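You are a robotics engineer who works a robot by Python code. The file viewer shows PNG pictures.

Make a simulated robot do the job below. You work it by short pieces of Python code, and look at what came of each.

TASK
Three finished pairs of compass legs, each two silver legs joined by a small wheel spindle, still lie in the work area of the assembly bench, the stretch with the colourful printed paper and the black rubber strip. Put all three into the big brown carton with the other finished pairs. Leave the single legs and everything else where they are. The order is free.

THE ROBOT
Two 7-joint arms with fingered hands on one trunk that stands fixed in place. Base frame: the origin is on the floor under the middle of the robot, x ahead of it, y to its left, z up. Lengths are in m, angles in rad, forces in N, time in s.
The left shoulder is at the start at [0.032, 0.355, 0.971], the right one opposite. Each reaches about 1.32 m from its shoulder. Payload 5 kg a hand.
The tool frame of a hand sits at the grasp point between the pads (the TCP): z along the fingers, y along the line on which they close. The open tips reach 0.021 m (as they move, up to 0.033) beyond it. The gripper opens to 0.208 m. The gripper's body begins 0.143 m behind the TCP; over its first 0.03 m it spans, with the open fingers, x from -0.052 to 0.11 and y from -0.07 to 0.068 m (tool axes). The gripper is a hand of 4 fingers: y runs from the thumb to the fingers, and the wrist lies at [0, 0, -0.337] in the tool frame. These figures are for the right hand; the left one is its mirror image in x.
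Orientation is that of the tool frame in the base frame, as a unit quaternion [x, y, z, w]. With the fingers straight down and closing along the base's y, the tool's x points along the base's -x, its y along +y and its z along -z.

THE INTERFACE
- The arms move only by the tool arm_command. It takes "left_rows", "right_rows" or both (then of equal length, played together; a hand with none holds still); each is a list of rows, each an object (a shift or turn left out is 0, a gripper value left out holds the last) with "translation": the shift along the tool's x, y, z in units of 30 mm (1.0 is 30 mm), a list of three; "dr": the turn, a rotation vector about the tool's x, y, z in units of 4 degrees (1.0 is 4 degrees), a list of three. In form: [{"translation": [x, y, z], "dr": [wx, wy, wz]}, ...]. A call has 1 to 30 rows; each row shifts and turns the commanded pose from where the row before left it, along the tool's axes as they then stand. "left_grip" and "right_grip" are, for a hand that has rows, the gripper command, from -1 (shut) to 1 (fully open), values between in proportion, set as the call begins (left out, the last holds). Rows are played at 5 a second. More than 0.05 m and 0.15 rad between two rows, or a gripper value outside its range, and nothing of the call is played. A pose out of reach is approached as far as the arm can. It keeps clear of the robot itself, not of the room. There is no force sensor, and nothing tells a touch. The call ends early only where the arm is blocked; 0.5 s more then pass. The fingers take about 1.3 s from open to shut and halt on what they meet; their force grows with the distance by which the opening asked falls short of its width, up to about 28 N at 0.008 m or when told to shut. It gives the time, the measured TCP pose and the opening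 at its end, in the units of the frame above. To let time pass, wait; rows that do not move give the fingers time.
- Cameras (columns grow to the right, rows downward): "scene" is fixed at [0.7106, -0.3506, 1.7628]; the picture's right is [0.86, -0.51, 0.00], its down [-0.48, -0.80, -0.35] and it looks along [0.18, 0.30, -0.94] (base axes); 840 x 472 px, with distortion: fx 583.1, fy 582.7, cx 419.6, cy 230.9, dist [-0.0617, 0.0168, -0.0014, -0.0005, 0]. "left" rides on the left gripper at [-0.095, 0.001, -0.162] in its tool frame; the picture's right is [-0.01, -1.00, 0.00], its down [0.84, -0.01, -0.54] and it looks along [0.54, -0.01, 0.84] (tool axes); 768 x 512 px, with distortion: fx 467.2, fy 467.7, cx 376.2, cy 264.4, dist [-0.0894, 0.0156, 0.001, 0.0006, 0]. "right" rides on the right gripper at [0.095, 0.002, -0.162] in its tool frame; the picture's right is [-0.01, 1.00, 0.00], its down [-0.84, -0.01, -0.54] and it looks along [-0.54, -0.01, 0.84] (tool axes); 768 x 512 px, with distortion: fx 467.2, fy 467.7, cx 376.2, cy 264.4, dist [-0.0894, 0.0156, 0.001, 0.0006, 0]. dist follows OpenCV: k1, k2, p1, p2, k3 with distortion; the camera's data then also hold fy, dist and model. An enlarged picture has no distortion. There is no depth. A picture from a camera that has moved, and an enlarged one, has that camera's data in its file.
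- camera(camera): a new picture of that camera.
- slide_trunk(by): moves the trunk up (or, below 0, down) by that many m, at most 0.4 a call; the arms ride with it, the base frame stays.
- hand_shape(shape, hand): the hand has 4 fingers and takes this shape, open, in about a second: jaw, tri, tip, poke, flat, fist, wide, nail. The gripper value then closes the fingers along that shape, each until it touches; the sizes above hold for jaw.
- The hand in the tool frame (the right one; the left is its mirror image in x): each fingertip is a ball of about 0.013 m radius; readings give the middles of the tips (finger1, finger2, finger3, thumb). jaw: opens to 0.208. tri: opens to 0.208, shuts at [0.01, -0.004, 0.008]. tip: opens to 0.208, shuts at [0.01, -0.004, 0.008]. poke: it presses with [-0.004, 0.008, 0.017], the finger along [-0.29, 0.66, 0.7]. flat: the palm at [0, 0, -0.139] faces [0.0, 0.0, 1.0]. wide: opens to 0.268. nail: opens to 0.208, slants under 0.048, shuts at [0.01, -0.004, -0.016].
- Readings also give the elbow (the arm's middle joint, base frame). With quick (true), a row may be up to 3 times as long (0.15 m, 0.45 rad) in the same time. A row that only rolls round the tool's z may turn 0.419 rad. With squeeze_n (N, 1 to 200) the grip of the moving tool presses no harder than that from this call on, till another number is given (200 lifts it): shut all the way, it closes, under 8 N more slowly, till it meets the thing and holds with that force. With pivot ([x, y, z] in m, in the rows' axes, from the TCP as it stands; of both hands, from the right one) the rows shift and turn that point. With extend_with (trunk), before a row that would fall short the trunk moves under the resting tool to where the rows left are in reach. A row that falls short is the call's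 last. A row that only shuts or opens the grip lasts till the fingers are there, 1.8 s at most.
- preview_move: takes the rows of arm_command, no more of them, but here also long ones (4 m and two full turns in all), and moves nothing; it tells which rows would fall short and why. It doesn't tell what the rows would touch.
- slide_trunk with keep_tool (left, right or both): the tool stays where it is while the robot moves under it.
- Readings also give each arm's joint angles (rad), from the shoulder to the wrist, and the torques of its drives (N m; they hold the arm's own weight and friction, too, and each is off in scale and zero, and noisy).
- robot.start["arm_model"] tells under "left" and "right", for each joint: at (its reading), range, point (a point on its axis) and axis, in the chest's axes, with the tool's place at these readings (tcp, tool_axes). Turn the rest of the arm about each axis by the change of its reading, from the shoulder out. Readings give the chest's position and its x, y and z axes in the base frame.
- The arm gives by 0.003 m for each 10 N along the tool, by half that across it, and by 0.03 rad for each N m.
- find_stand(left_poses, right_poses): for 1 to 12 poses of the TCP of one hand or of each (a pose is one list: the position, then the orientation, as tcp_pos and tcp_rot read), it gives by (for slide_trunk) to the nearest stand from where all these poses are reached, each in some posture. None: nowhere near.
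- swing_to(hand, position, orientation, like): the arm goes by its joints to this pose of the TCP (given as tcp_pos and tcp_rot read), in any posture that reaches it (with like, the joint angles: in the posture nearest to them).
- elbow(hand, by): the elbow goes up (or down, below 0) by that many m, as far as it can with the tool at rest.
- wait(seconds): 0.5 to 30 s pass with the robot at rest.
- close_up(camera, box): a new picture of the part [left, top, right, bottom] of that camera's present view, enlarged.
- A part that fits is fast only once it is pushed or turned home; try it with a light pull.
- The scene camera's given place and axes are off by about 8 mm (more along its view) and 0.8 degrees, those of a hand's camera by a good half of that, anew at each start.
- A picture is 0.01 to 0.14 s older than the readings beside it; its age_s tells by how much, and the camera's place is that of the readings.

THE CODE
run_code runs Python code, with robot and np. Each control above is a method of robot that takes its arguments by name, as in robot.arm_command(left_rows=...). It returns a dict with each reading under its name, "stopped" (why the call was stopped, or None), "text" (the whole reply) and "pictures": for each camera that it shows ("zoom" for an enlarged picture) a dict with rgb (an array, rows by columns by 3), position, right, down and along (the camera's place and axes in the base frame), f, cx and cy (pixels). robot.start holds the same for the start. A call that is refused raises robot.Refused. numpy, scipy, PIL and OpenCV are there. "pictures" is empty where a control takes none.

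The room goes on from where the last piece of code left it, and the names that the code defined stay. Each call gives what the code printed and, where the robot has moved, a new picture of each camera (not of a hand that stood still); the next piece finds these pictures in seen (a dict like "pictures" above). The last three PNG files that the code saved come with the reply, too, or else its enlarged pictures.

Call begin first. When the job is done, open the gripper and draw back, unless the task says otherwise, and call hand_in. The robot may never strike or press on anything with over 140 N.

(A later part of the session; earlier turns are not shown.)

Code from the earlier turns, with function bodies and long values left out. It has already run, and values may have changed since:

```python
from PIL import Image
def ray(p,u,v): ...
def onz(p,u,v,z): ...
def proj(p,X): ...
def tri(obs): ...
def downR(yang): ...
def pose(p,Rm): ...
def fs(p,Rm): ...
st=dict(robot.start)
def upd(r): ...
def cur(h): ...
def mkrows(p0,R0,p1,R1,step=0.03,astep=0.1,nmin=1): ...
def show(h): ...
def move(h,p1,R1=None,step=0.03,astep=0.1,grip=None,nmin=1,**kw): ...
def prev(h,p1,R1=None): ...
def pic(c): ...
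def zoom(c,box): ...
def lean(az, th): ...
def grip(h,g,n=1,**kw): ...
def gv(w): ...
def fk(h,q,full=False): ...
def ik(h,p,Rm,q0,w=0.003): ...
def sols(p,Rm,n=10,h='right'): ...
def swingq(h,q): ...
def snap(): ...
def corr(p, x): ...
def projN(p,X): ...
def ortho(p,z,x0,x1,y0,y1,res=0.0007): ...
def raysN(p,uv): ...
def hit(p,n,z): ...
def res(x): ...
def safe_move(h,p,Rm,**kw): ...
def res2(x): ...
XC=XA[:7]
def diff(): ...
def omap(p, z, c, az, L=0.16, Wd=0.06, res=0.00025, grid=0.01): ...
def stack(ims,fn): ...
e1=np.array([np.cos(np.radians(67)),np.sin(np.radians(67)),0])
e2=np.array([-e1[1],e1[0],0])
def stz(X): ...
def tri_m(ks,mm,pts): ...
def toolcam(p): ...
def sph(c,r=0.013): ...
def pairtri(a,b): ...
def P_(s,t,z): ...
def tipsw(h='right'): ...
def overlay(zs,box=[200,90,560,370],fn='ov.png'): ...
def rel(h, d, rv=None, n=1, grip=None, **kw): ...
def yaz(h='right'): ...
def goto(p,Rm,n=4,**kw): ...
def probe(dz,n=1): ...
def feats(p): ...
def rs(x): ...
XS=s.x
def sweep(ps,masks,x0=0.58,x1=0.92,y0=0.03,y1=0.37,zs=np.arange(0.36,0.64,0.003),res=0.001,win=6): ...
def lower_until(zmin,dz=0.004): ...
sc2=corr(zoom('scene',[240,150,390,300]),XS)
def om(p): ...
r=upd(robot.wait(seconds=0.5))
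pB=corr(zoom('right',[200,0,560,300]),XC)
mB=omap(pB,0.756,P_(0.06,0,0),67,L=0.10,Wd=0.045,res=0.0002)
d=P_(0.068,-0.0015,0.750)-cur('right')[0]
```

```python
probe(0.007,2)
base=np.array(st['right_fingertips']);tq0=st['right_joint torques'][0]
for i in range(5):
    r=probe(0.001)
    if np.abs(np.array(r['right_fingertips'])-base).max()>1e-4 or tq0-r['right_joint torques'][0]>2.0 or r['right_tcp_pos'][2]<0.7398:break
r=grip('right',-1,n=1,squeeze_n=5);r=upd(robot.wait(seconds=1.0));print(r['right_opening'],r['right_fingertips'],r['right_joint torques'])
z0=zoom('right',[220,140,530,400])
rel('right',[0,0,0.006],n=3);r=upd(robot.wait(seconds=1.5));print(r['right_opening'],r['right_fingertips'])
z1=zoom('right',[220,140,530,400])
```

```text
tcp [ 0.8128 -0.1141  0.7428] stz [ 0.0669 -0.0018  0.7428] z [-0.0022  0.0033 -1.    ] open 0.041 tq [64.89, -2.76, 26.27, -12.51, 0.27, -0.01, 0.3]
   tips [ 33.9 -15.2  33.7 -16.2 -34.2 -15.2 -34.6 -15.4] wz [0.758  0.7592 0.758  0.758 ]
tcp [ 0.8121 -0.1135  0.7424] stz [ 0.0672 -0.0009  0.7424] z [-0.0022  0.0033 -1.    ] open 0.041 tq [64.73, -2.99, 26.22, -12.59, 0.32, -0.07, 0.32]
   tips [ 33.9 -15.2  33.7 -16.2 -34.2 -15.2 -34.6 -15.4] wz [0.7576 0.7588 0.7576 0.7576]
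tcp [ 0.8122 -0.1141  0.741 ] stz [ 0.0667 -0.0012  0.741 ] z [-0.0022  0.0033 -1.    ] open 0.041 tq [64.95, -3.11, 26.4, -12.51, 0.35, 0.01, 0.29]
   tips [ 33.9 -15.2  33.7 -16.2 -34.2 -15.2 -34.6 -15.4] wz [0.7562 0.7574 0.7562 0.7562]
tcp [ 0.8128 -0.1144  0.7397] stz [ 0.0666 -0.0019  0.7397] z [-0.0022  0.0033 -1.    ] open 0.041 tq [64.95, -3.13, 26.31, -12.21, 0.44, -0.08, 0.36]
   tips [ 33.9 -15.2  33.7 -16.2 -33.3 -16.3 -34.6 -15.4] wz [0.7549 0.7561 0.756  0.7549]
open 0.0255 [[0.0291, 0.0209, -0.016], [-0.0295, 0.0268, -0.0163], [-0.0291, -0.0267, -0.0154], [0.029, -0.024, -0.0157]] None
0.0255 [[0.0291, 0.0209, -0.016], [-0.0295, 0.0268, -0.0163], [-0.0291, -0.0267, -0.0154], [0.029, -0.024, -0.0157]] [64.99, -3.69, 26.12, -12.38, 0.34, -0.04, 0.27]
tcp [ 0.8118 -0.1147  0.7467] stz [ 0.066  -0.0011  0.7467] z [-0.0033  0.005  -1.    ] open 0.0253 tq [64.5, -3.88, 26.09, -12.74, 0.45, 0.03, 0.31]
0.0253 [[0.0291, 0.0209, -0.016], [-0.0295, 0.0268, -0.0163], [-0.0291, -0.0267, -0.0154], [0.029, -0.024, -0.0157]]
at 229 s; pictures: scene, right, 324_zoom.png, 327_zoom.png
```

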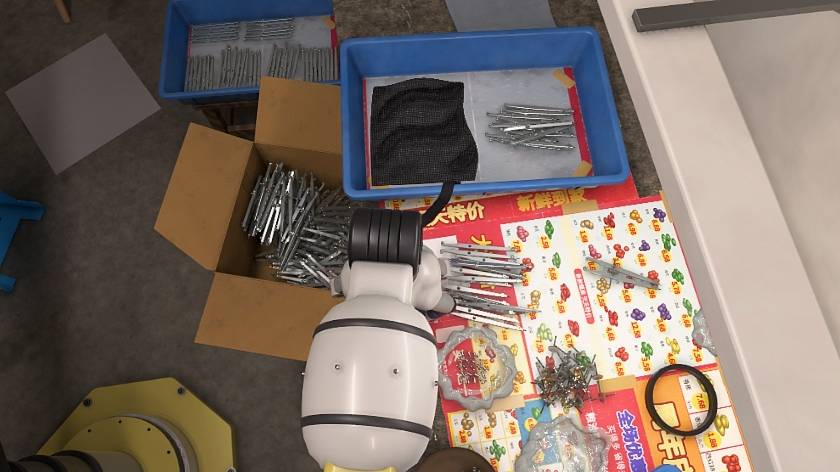

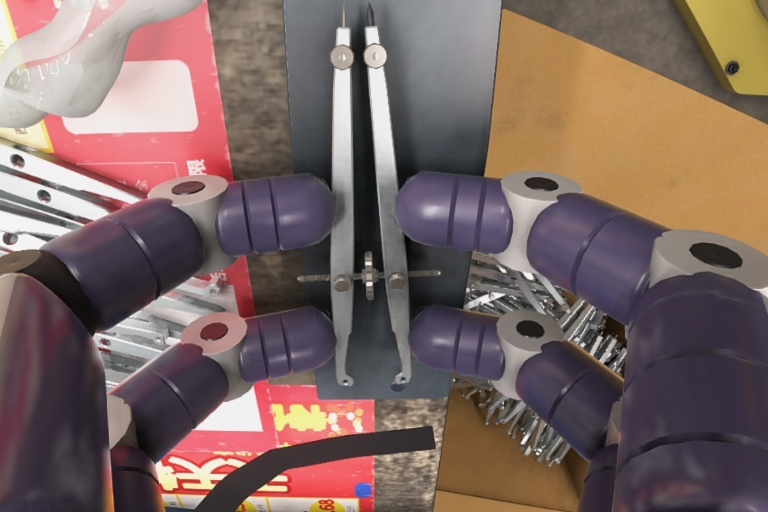

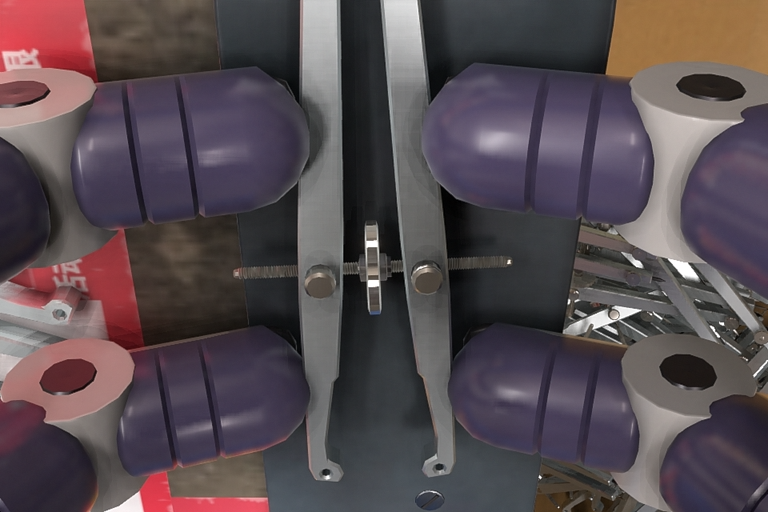

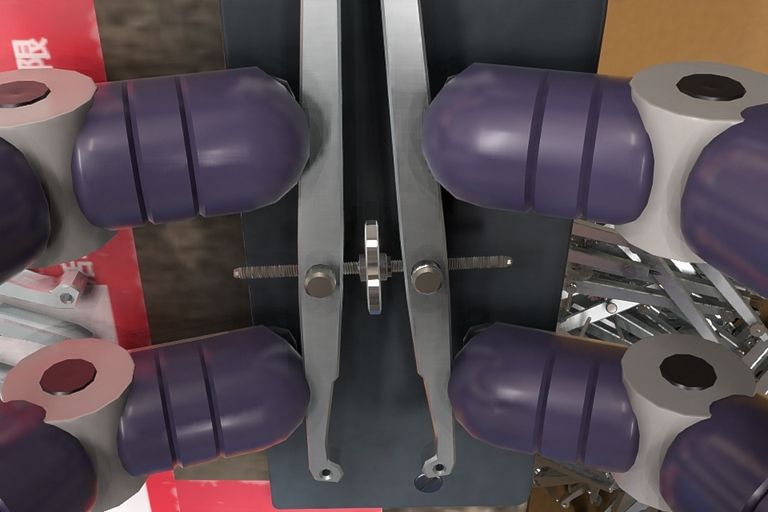

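```python
rel('right',[0,0,0.02],n=3);r=upd(robot.wait(seconds=3));print(r['right_opening'],r['right_fingertips'])
assert r['right_opening']>0.022
P,Rm=cur('right')
move('right',[P[0]-0.005,P[1]-0.005,0.82],Rm,step=0.012)
RB3=lean(40,4)*downR(142)
safe_move('right',[0.68,-0.01,0.80],lean(40,4)*downR(155),step=0.015);print(st['right_opening'])
safe_move('right',[0.70,0.18,0.72],RB3,step=0.015);print(st['right_opening'])
hs3=[]
for p in ([0.70,0.18,0.70],[0.735,0.175,0.70],[0.72,0.215,0.70],[0.75,0.225,0.69]):
    if safe_move('right',p,RB3,step=0.012) is None: break
    upd(robot.wait(seconds=0.5));hs3.append(corr(pic('right'),XC))
fm2=np.ones((512,768),np.float32);fm2[165:,:]=0;fm2[:,325:402]=0
H,Q=sweep(hs3,[fm2]*len(hs3),win=4);Hc=np.where(Q>0.5,H,np.nan)
def hprint(Hc):
    print('x:   ',' '.join('%5.2f'%(0.58+0.02*i) for i in range(3,15)))
    for j in range(2,16):
        print('%5.2f'%(0.37-0.02*j),' '.join('%5.0f'%(1000*np.nanmedian(Hc[j*20-8:j*20+8,i*20-8:i*20+8])) if np.isfinite(Hc[j*20-8:j*20+8,i*20-8:i*20+8]).sum()>30 else '    .' for i in range(3,15)))
hprint(Hc)
```

```text
tcp [ 0.812  -0.1148  0.767 ] stz [ 0.066  -0.0013  0.767 ] z [-0.0022  0.0033 -1.    ] open 0.0249 tq [64.87, -3.8, 26.23, -13.44, 0.27, 0.06, 0.28]
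0.0238 [[0.029, 0.018, -0.0174], [-0.0295, 0.0268, -0.0163], [-0.0291, -0.0267, -0.0154], [0.0283, -0.0228, -0.0157]]
right t 235.1 p [ 0.8077 -0.1191  0.8183] yaz 157.7 z [ 0.0005  0.0028 -1.    ] open 0.0238 elbow [0.4943, -0.4714, 1.1575] q [2.011, 0.304, -1.847, 1.281, -1.166, 1.538, 1.309] stopped None
right t 238.7 p [ 0.6799 -0.0099  0.7999] yaz 154.7 z [ 0.0559  0.0425 -0.9975] open 0.0 elbow [0.4875, -0.4601, 1.1835] q [2.063, 0.276, -1.824, 1.62, -1.187, 1.381, 1.707] stopped None
0.0
right t 242.0 p [0.7004 0.1799 0.7211] yaz 142.1 z [ 0.0468  0.0362 -0.9982] open 0.0 elbow [0.5128, -0.2663, 1.1284] q [1.937, -0.105, -1.852, 1.244, -1.194, 1.34, 1.934] stopped None
0.0
right t 242.7 p [0.7006 0.1796 0.6994] yaz 142.1 z [ 0.0549  0.0469 -0.9974] open 0.0 elbow [0.5142, -0.2681, 1.1159] q [1.92, -0.099, -1.868, 1.265, -1.216, 1.306, 1.948] stopped None
right t 244.3 p [0.7341 0.1746 0.7004] yaz 141.7 z [ 0.0506  0.0468 -0.9976] open 0.0 elbow [0.5181, -0.2618, 1.1045] q [1.897, -0.112, -1.868, 1.168, -1.211, 1.33, 1.878] stopped None
right t 245.9 p [0.7204 0.2159 0.6988] yaz 142.1 z [ 0.0522  0.0433 -0.9977] open 0.0 elbow [0.5101, -0.2243, 1.0998] q [1.89, -0.188, -1.859, 1.105, -1.208, 1.342, 1.888] stopped None
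right t 247.4 p [0.7504 0.2252 0.6892] yaz 142.2 z [ 0.0477  0.0434 -0.9979] open 0.0 elbow [0.5067, -0.2012, 1.0805] q [1.852, -0.237, -1.862, 0.965, -1.206, 1.365, 1.805] stopped None
x:     0.64  0.66  0.68  0.70  0.72  0.74  0.76  0.78  0.80  0.82  0.84  0.86
 0.33     .     .     .     .     .     .     .     .     .     .     .     .
 0.31   537     .     .     .     .     .     .     .     .     .     .     .
 0.29   552   549     .     .     .     .     .     .     .     .     .     .
 0.27   534   516   543   531   519     .     .     .     .     .     .     .
 0.25   423     .   522   521   528     .     .     .     .     .     .     .
 0.23     .     .   519   528   528     .     .     .     .     .     .     .
 0.21   462     .     .   531   531     .     .     .     .     .     .     .
 0.19   435   459     .   519     .     .     .   528     .     .     .     .
 0.17   474   465     .     .     .     .   537   525   522     .   489     .
 0.15     .     .     .     .     .     .     .     .   522   515   510     .
 0.13     .     .     .     .     .     .     .     .     .   522     .   495
 0.11     .     .     .     .   564     .   516     .     .     .     .     .
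 0.09     .     .     .     .   558   552   516   507     .     .     .     .
 0.07     .     .     .     .     .   549   522     .   501     .   639   627
at 248 s; pictures: scene, right
```

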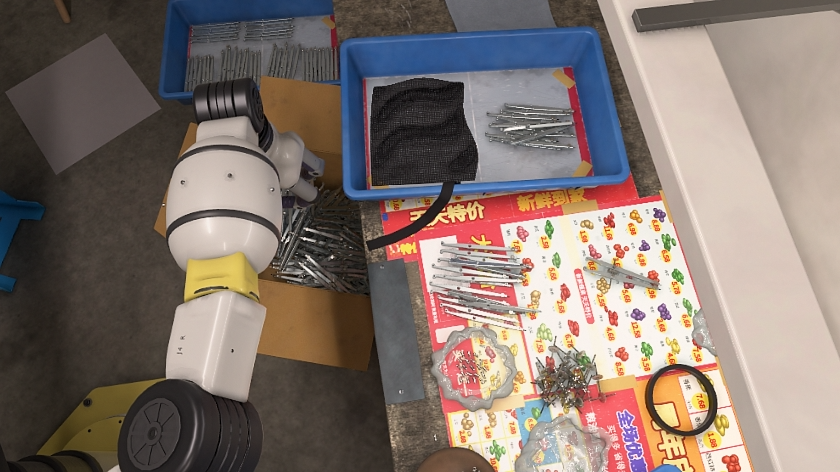

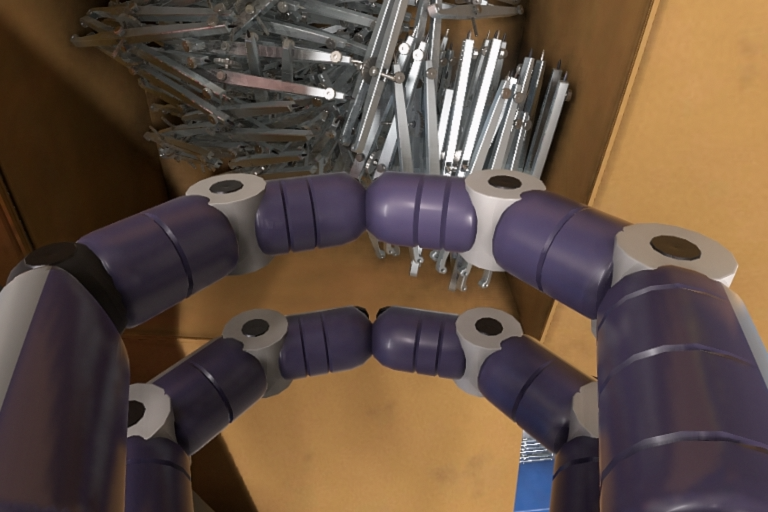

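```python
move('right',[0.68,0.15,0.80],RB3,step=0.02)
move('right',[0.66,-0.10,0.88],downR(150),step=0.02)
move('right',[0.60,-0.36,0.90],downR(150),step=0.02)
grip('right',1,n=6);upd(robot.wait(seconds=0.5))
z1=zoom('scene',[170,220,420,470])
z2=zoom('left',[230,180,530,460])
```

```text
right t 249.9 p [0.6792 0.1521 0.8018] yaz 142.1 z [ 0.0585  0.0486 -0.9971] open 0.0 elbow [0.4985, -0.3074, 1.1805] q [2.047, -0.023, -1.805, 1.349, -1.138, 1.384, 1.96] stopped None
right t 253.1 p [ 0.6596 -0.1014  0.8812] yaz 149.9 z [-0.0082  0.0022 -1.    ] open 0.0 elbow [0.4504, -0.5245, 1.2092] q [2.14, 0.408, -1.777, 1.644, -1.087, 1.557, 1.709] stopped None
right t 256.4 p [ 0.6009 -0.3586  0.9012] yaz 149.8 z [ 0.004  -0.0069 -1.    ] open 0.0 elbow [0.3181, -0.7293, 1.1722] q [2.244, 0.895, -1.817, 1.916, -1.131, 1.682, 1.522] stopped None
open 0.2073 [[0.029, 0.1153, 0.0089], [-0.0293, 0.1165, 0.0084], [-0.0285, -0.1173, 0.009], [0.0291, -0.1171, 0.0083]] None
at 259 s; pictures: scene, right, 358_zoom.png, 359_zoom.png
```

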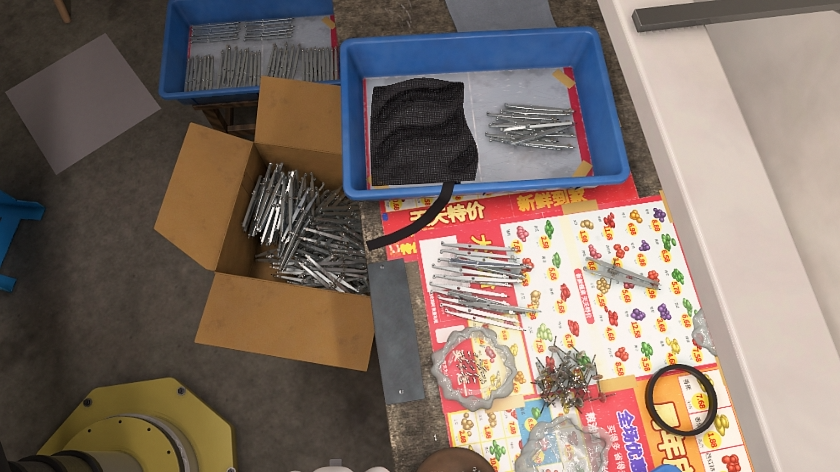

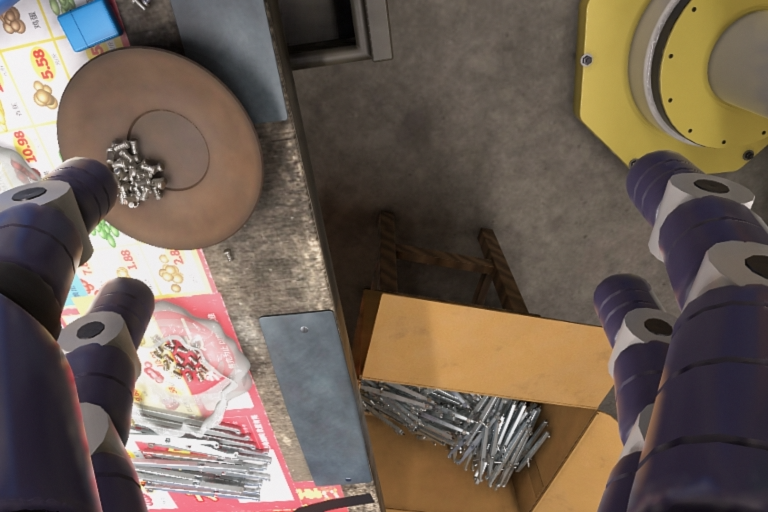

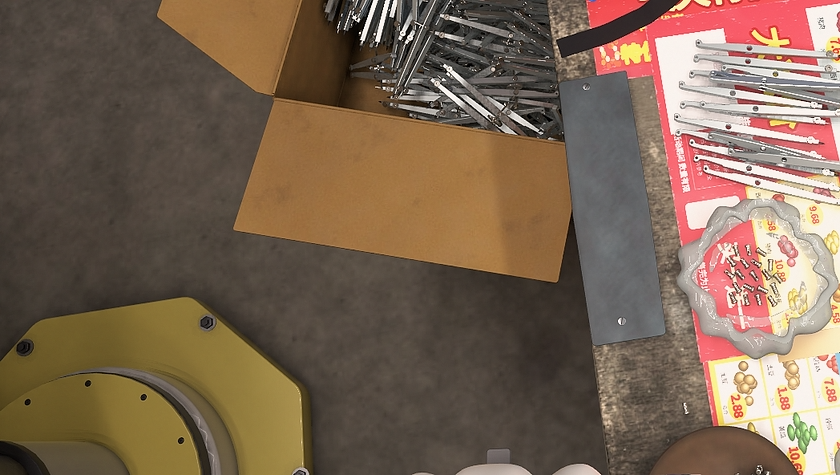

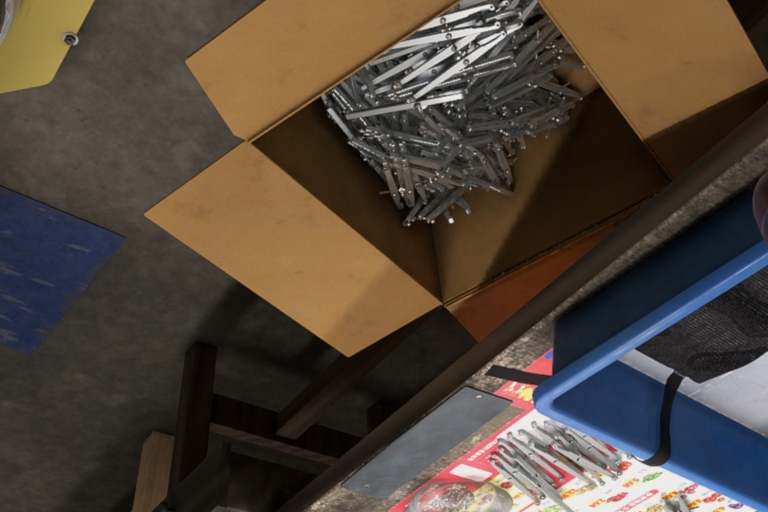

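```python
r=safe_move('left',[0.72,0.2588,0.9998],lean(0,22)*downR(83.8));upd(robot.wait(seconds=0.5))
Lz3=zoom('left',[250,10,650,330])
b=Image.fromarray(Lz3['rgb']).crop((110,20,570,440)).resize((1150,1050),Image.LANCZOS);b.save('after2.png')
sc3=corr(zoom('scene',[240,150,390,300]),XS)
W=Image.new('RGB',(1680,475));W.paste(Image.fromarray(sc2['rgb']),(0,0));W.paste(Image.fromarray(sc3['rgb']),(840,0))
a=Image.fromarray(sc2['rgb']).crop((220,130,680,475)).resize((1150,862),Image.LANCZOS);b=Image.fromarray(sc3['rgb']).crop((220,130,680,475)).resize((1150,862),Image.LANCZOS)
stack([a,b],'sc23.png')
```

```text
left t 263.7 p [0.7202 0.2591 1.0021] yaz 84.7 z [ 0.376   0.0103 -0.9266] open 0.208 elbow [0.3609, 0.6555, 1.2248] q [2.274, 0.702, -1.723, 1.812, -1.365, 1.555, -0.586] stopped None
at 264 s; pictures: scene, left, after2.png, sc23.png
```

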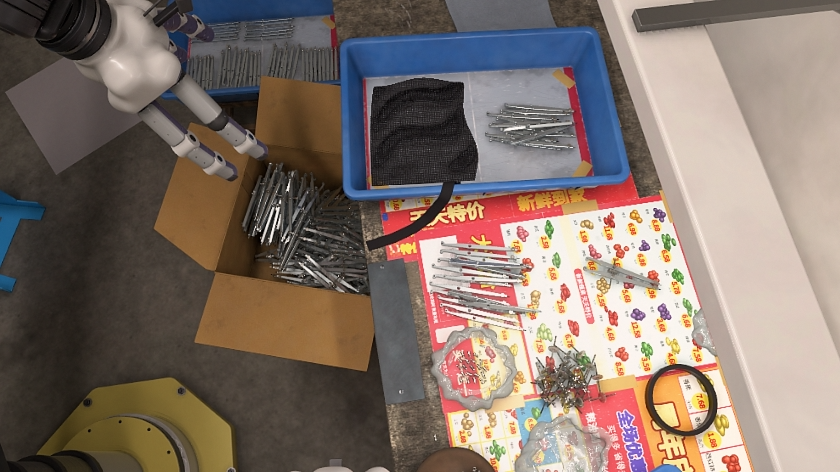

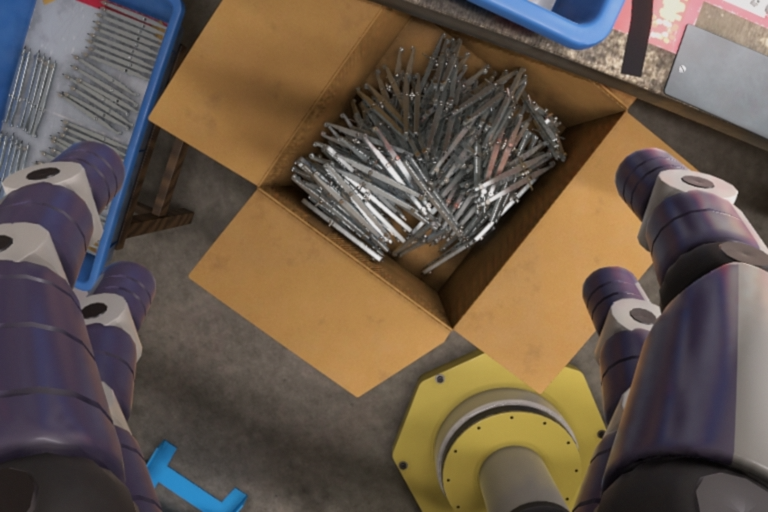

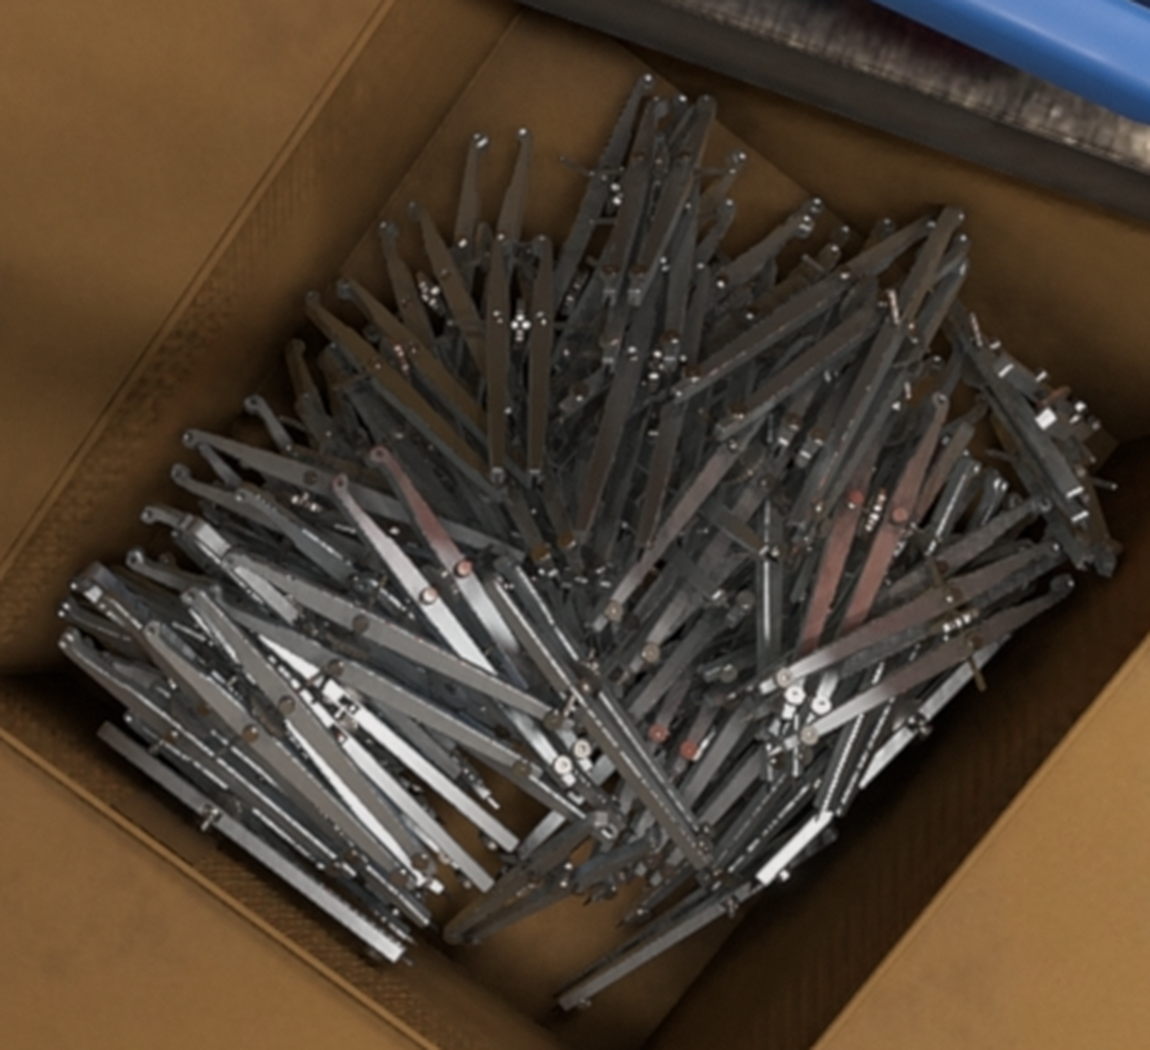

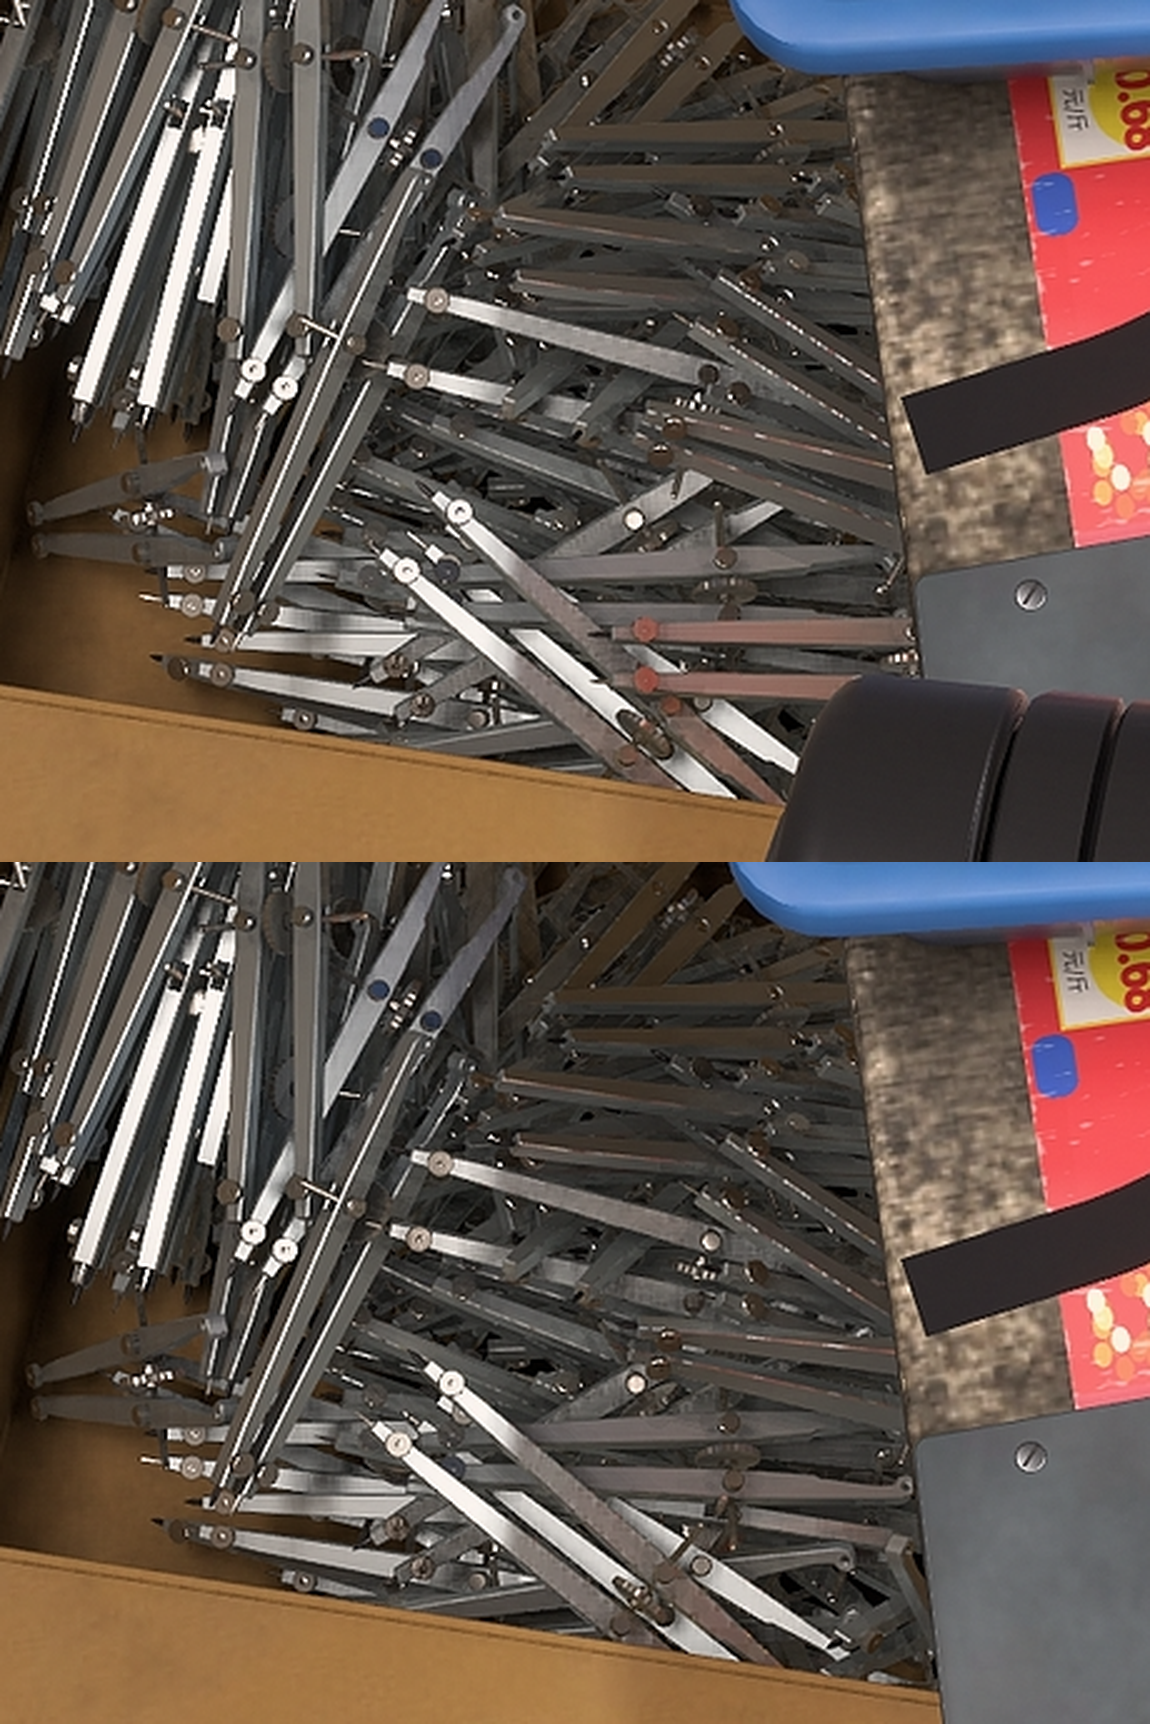

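```python
r=safe_move('left',[0.70,0.20,0.95],downR(150))
r=safe_move('left',[0.70,0.16,0.92],lean(115,8)*downR(205));upd(robot.wait(seconds=0.5))
pl=pic('left');u,v=proj(pl,[0.80,0.03,0.47]);print(u,v)
k1=zoom('left',[u-90,v-60,u+90,v+60])
```

```text
left t 267.5 p [0.7001 0.201  0.9492] yaz 149.6 z [-0.0017 -0.001  -1.    ] open 0.208 elbow [0.4127, 0.5719, 1.2373] q [2.238, 0.51, -1.845, 1.55, -1.035, 1.635, 0.45] stopped None
left t 270.0 p [0.6994 0.1601 0.9222] yaz -154.6 z [-0.0601  0.1253 -0.9903] open 0.208 elbow [0.4246, 0.4838, 1.2756] q [2.3, 0.325, -2.023, 1.464, -0.93, 1.614, 1.4] stopped None
400.232360123258 227.1772159764352
at 270 s; pictures: scene, left, 373_zoom.png
```

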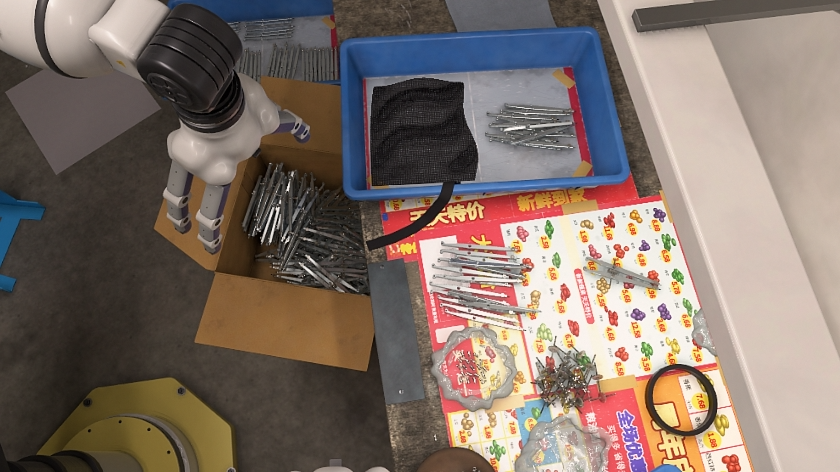

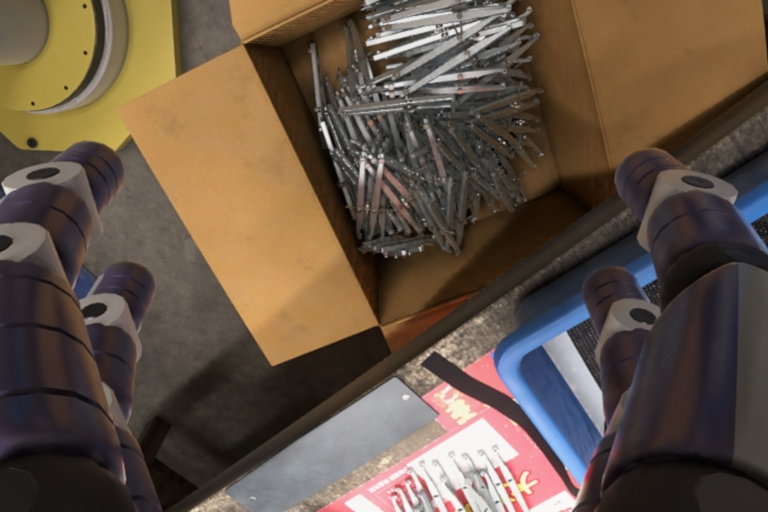

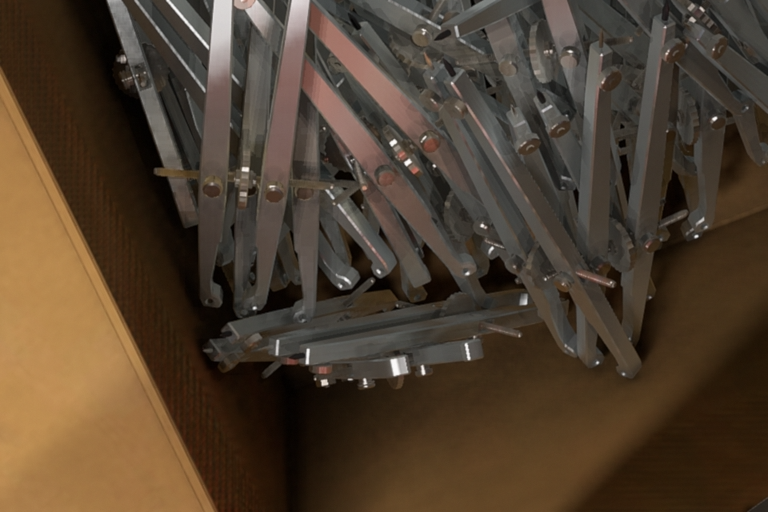

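```python
safe_move('left',[0.62,0.42,1.05],downR(190))
safe_move('left',[0.56,0.62,1.10],lean(-60,10)*downR(190))
grip('right',gv(0.07),n=6,squeeze_n=200)
ks_=[]
safe_move('right',[0.62,-0.15,0.88],downR(110),step=0.025)
for p,Rm in [([0.67,0.03,0.76],downR(95)),([0.72,-0.03,0.83],lean(-150,12)*downR(130))]:
    if safe_move('right',p,Rm,step=0.02) is None: continue
    upd(robot.wait(seconds=0.5));pr=corr(pic('right'),XC);u,v=proj(pr,[0.825,0.04,0.47]);print(u,v)
    ks_.append(corr(zoom('right',[u-100,max(v-70,0),u+100,max(v-70,0)+140]),XC))
```

```text
left t 273.1 p [0.6204 0.4202 1.0498] yaz -170.0 z [ 0.0023 -0.0097 -1.    ] open 0.208 elbow [0.2705, 0.7118, 1.2508] q [2.515, 0.84, -1.981, 1.649, -0.972, 1.81, 0.935] stopped None
left t 275.1 p [0.5589 0.6195 1.1019] yaz -169.9 z [ 0.0907 -0.1519 -0.9842] open 0.208 elbow [0.1646, 0.8071, 1.1705] q [2.651, 1.161, -1.958, 1.569, -1.049, 1.988, 0.672] stopped None
open 0.0699 [[0.0287, 0.0469, 0.0068], [-0.0283, 0.0476, 0.007], [-0.0293, -0.0477, 0.0072], [0.0284, -0.0489, 0.006]] None
right t 281.1 p [ 0.6176 -0.1512  0.8807] yaz 109.9 z [-0.0016 -0.0023 -1.    ] open 0.0699 elbow [0.411, -0.5712, 1.2374] q [2.248, 0.51, -1.874, 1.801, -1.033, 1.487, 2.405] stopped None
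right t 284.0 p [0.6707 0.0317 0.7615] yaz 95.2 z [ 0.0001 -0.002  -1.    ] open 0.0699 elbow [0.4889, -0.3946, 1.191] q [2.084, 0.147, -1.93, 1.536, -1.084, 1.332, 2.723] stopped None
370.45112124082794 236.5072794159546
right t 286.3 p [ 0.7202 -0.0317  0.8306] yaz 129.9 z [-0.1818 -0.0939 -0.9788] open 0.0699 elbow [0.5061, -0.3812, 1.1623] q [2.014, 0.122, -1.833, 1.204, -1.021, 1.705, 1.894] stopped None
355.569956458991 256.21254063100054
at 287 s; pictures: scene, right, left, 386_zoom.png, 391_zoom.png
```

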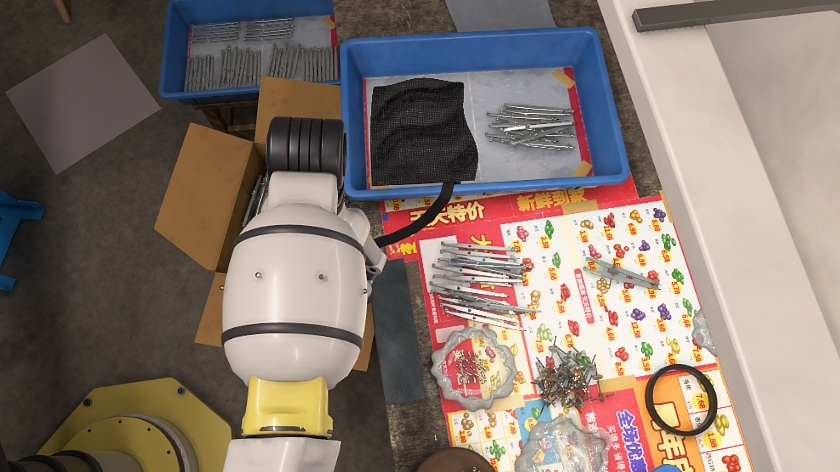

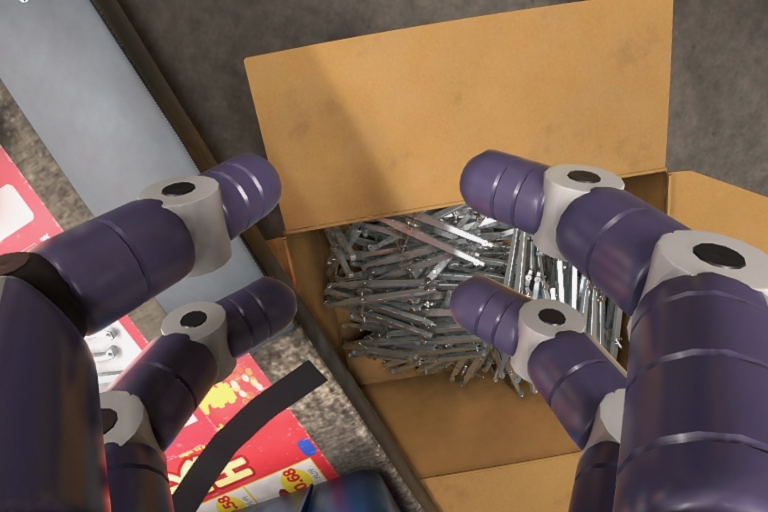

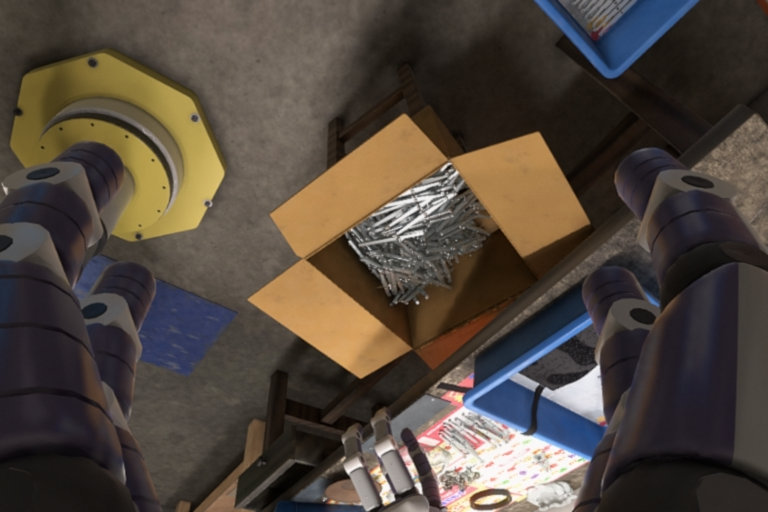

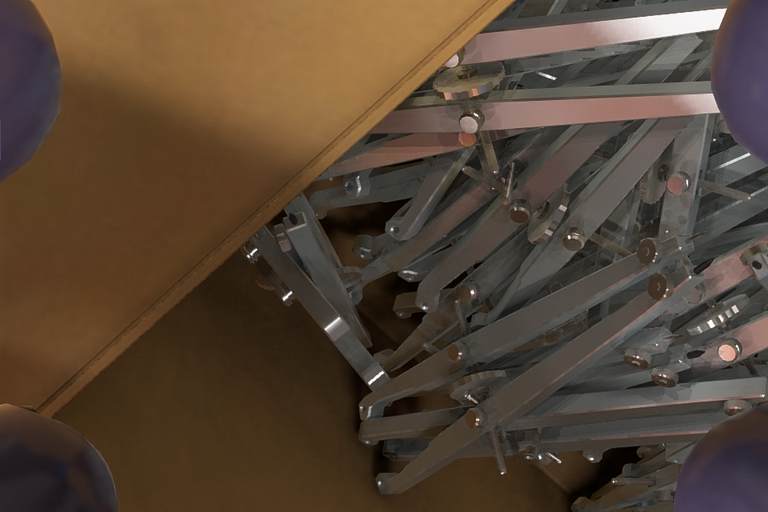

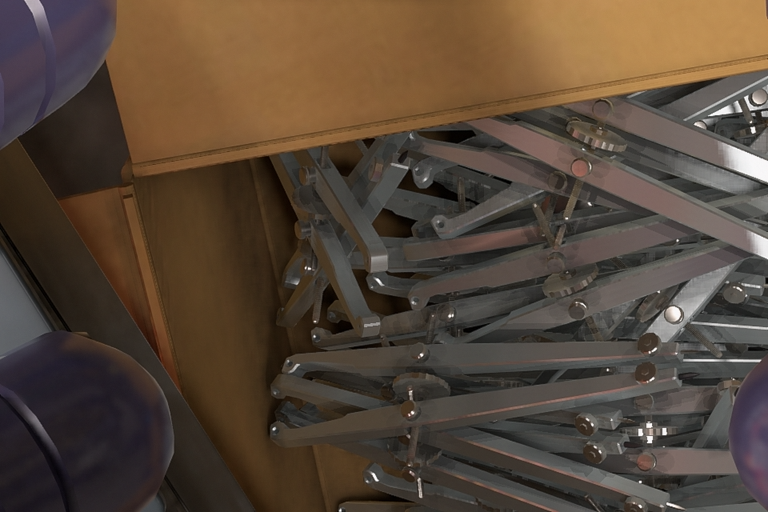

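```python
fl=[]
safe_move('right',[0.55,-0.20,0.84],downR(110),step=0.025)
grip('right',1,n=6)
for p,Rm in [([0.50,-0.22,0.76],lean(20,0)*downR(110)),([0.46,-0.22,0.62],lean(25,12)*downR(115))]:
    if safe_move('right',p,Rm,step=0.02) is None: continue
    upd(robot.wait(seconds=0.5));fl.append(corr(pic('right'),XC))
def bright(a,g=0.55): return Image.fromarray((255*(a/255.)**g).astype(np.uint8))
stack([bright(f['rgb']).resize((1152,768)) for f in fl],'floor.png')
```

```text
right t 289.2 p [ 0.5502 -0.1985  0.8394] yaz 109.7 z [ 0.0095  0.0037 -0.9999] open 0.0699 elbow [0.3797, -0.6356, 1.2214] q [2.258, 0.656, -1.89, 2.046, -1.089, 1.431, 2.503] stopped None
open 0.2072 [[0.0286, 0.1171, 0.0072], [-0.0292, 0.117, 0.0083], [-0.0289, -0.117, 0.008], [0.0288, -0.1178, 0.0076]] None
right t 293.0 p [ 0.4994 -0.22    0.7593] yaz 109.9 z [ 0.002   0.0003 -1.    ] open 0.2072 elbow [0.375, -0.6648, 1.1946] q [2.215, 0.719, -1.957, 2.227, -1.199, 1.337, 2.601] stopped None
right t 295.5 p [ 0.458  -0.2204  0.6211] yaz 115.2 z [ 0.1832  0.0919 -0.9788] open 0.2072 elbow [0.3899, -0.691, 1.1203] q [2.061, 0.777, -2.105, 2.503, -1.759, 1.124, 2.855] stopped None
at 296 s; pictures: scene, right, floor.png
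```

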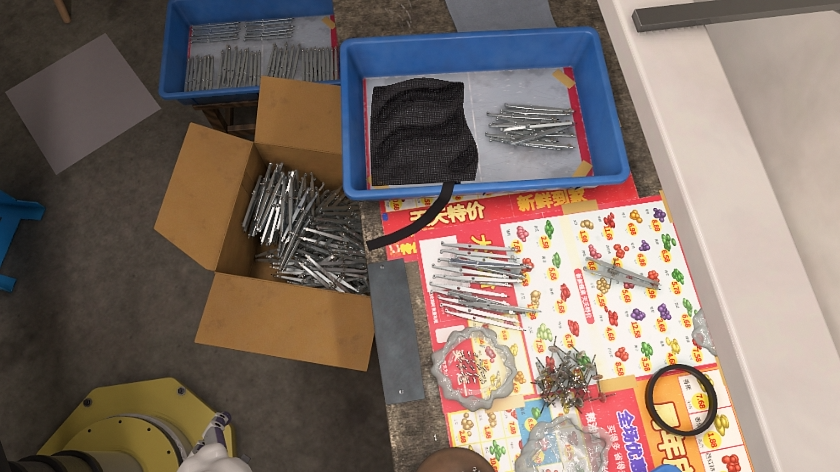

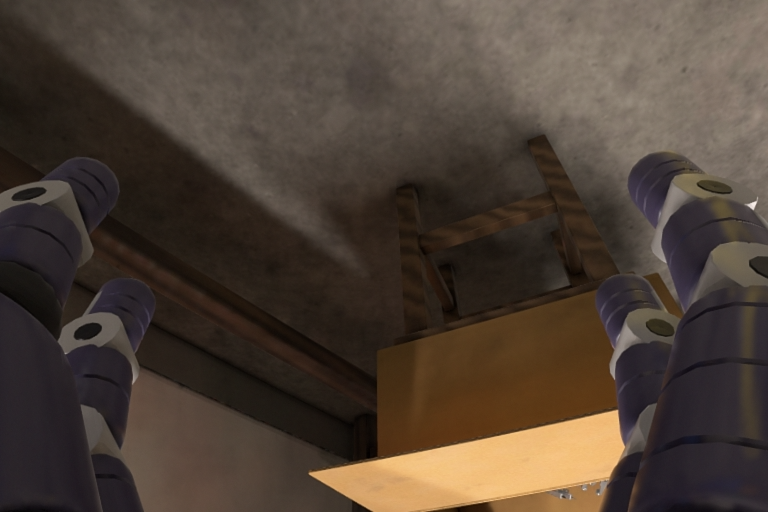

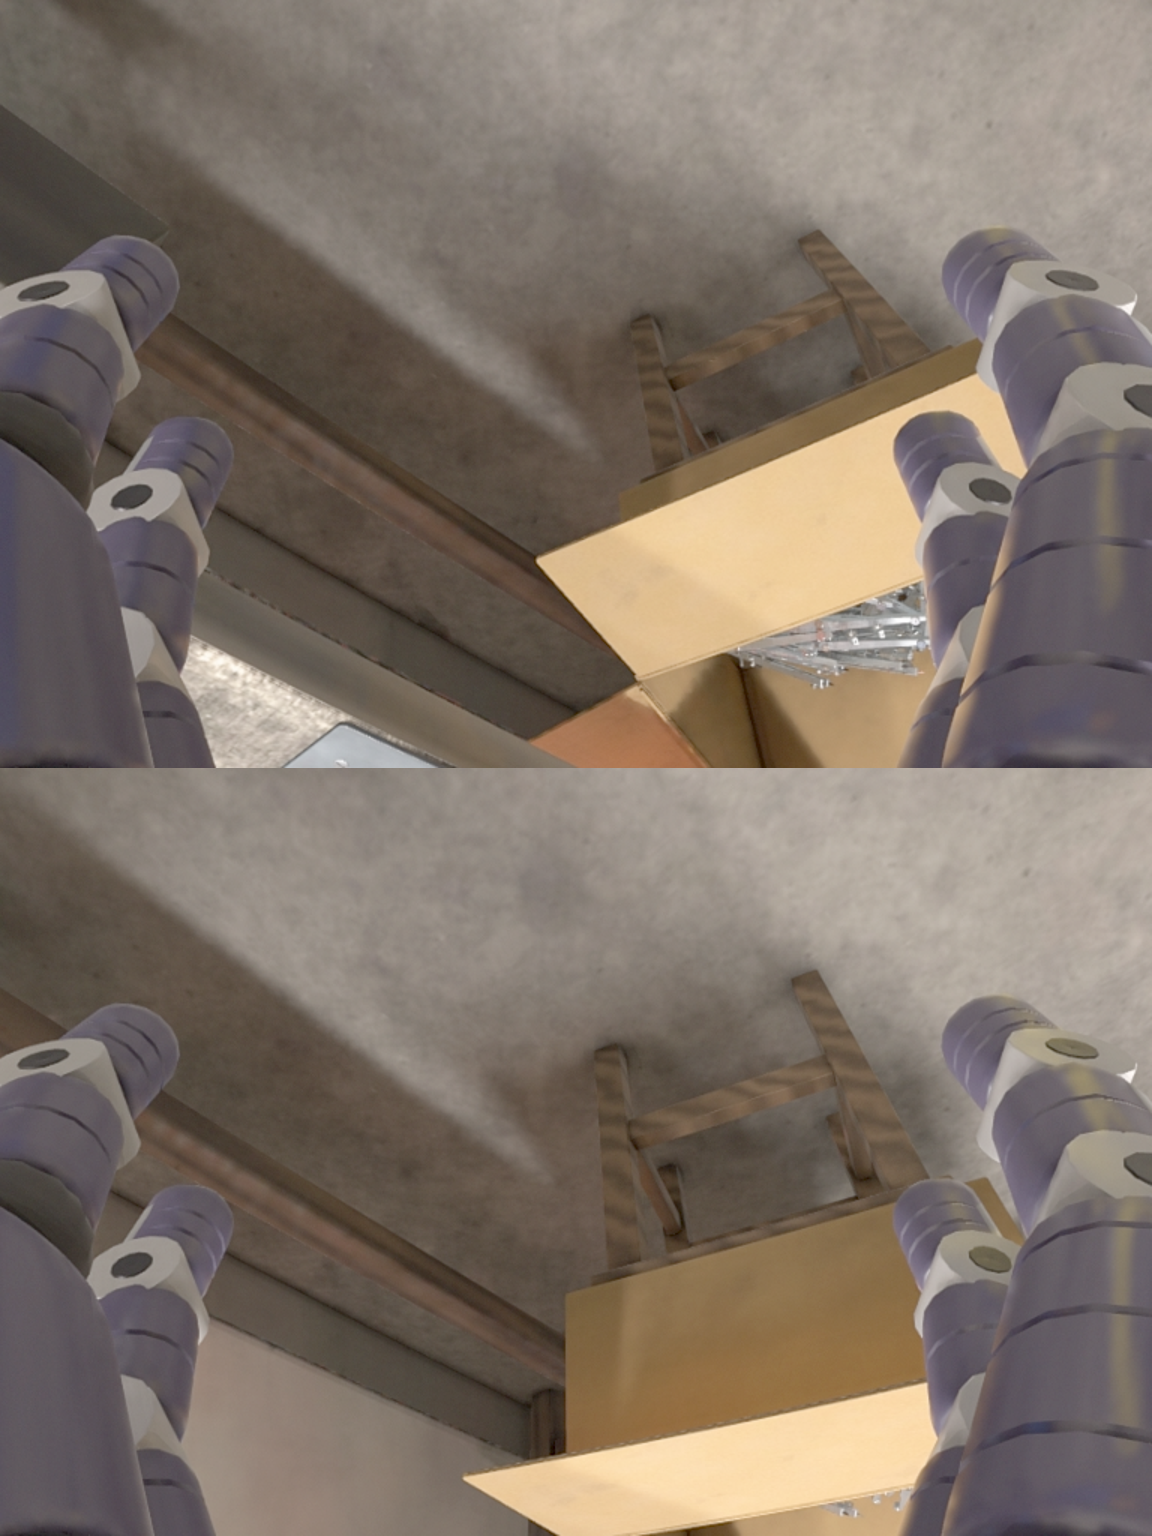

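```python
safe_move('right',[0.52,-0.26,0.85],downR(120),step=0.025,grip=gv(0.06))
safe_move('right',[0.60,-0.38,0.92],downR(140),step=0.025)
safe_move('left',[0.62,0.35,1.0],downR(130))
kk=[]
for p,Rm in [([0.66,0.10,0.88],lean(0,22)*downR(100)),([0.72,0.22,0.92],lean(30,20)*downR(150))]:
    if safe_move('left',p,Rm,step=0.025) is None: continue
    upd(robot.wait(seconds=0.5));pl=pic('left');u,v=proj(pl,[0.835,0.04,0.46]);print(u,v)
    kk.append(zoom('left',[u-66,max(v-46,0),u+66,max(v-46,0)+88]))
stack([bright(f['rgb'],0.7).resize((1152,768),Image.LANCZOS) for f in kk],'corner.png')
```

```text
right t 298.4 p [ 0.5208 -0.2579  0.8512] yaz 120.1 z [ 0.0014  0.0025 -1.    ] open 0.0618 elbow [0.332, -0.6921, 1.2158] q [2.32, 0.787, -1.915, 2.129, -1.07, 1.473, 2.278] stopped None
right t 300.4 p [ 0.5995 -0.3791  0.9185] yaz 139.6 z [ 0.0015 -0.0081 -1.    ] open 0.0589 elbow [0.3004, -0.7382, 1.1802] q [2.314, 0.909, -1.873, 1.894, -1.101, 1.693, 1.651] stopped None
left t 303.1 p [0.6195 0.3501 0.9998] yaz 130.0 z [-0.0104  0.0111 -0.9999] open 0.208 elbow [0.3172, 0.69, 1.2327] q [2.377, 0.787, -1.866, 1.73, -1.012, 1.765, 0.042] stopped None
left t 306.1 p [0.6613 0.0998 0.8809] yaz 99.3 z [ 0.3806 -0.0039 -0.9247] open 0.208 elbow [0.4173, 0.5551, 1.247] q [2.258, 0.469, -1.833, 1.972, -1.419, 1.347, 0.063] stopped None
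419.6602425839093 71.37037588973973
left t 308.9 p [0.7207 0.2197 0.9195] yaz 149.0 z [ 0.2878  0.1676 -0.9429] open 0.208 elbow [0.3922, 0.5761, 1.2663] q [2.323, 0.51, -1.946, 1.78, -1.316, 1.501, 0.634] stopped None
449.4262761339967 236.75176233192374
at 309 s; pictures: scene, right, left, corner.png
```

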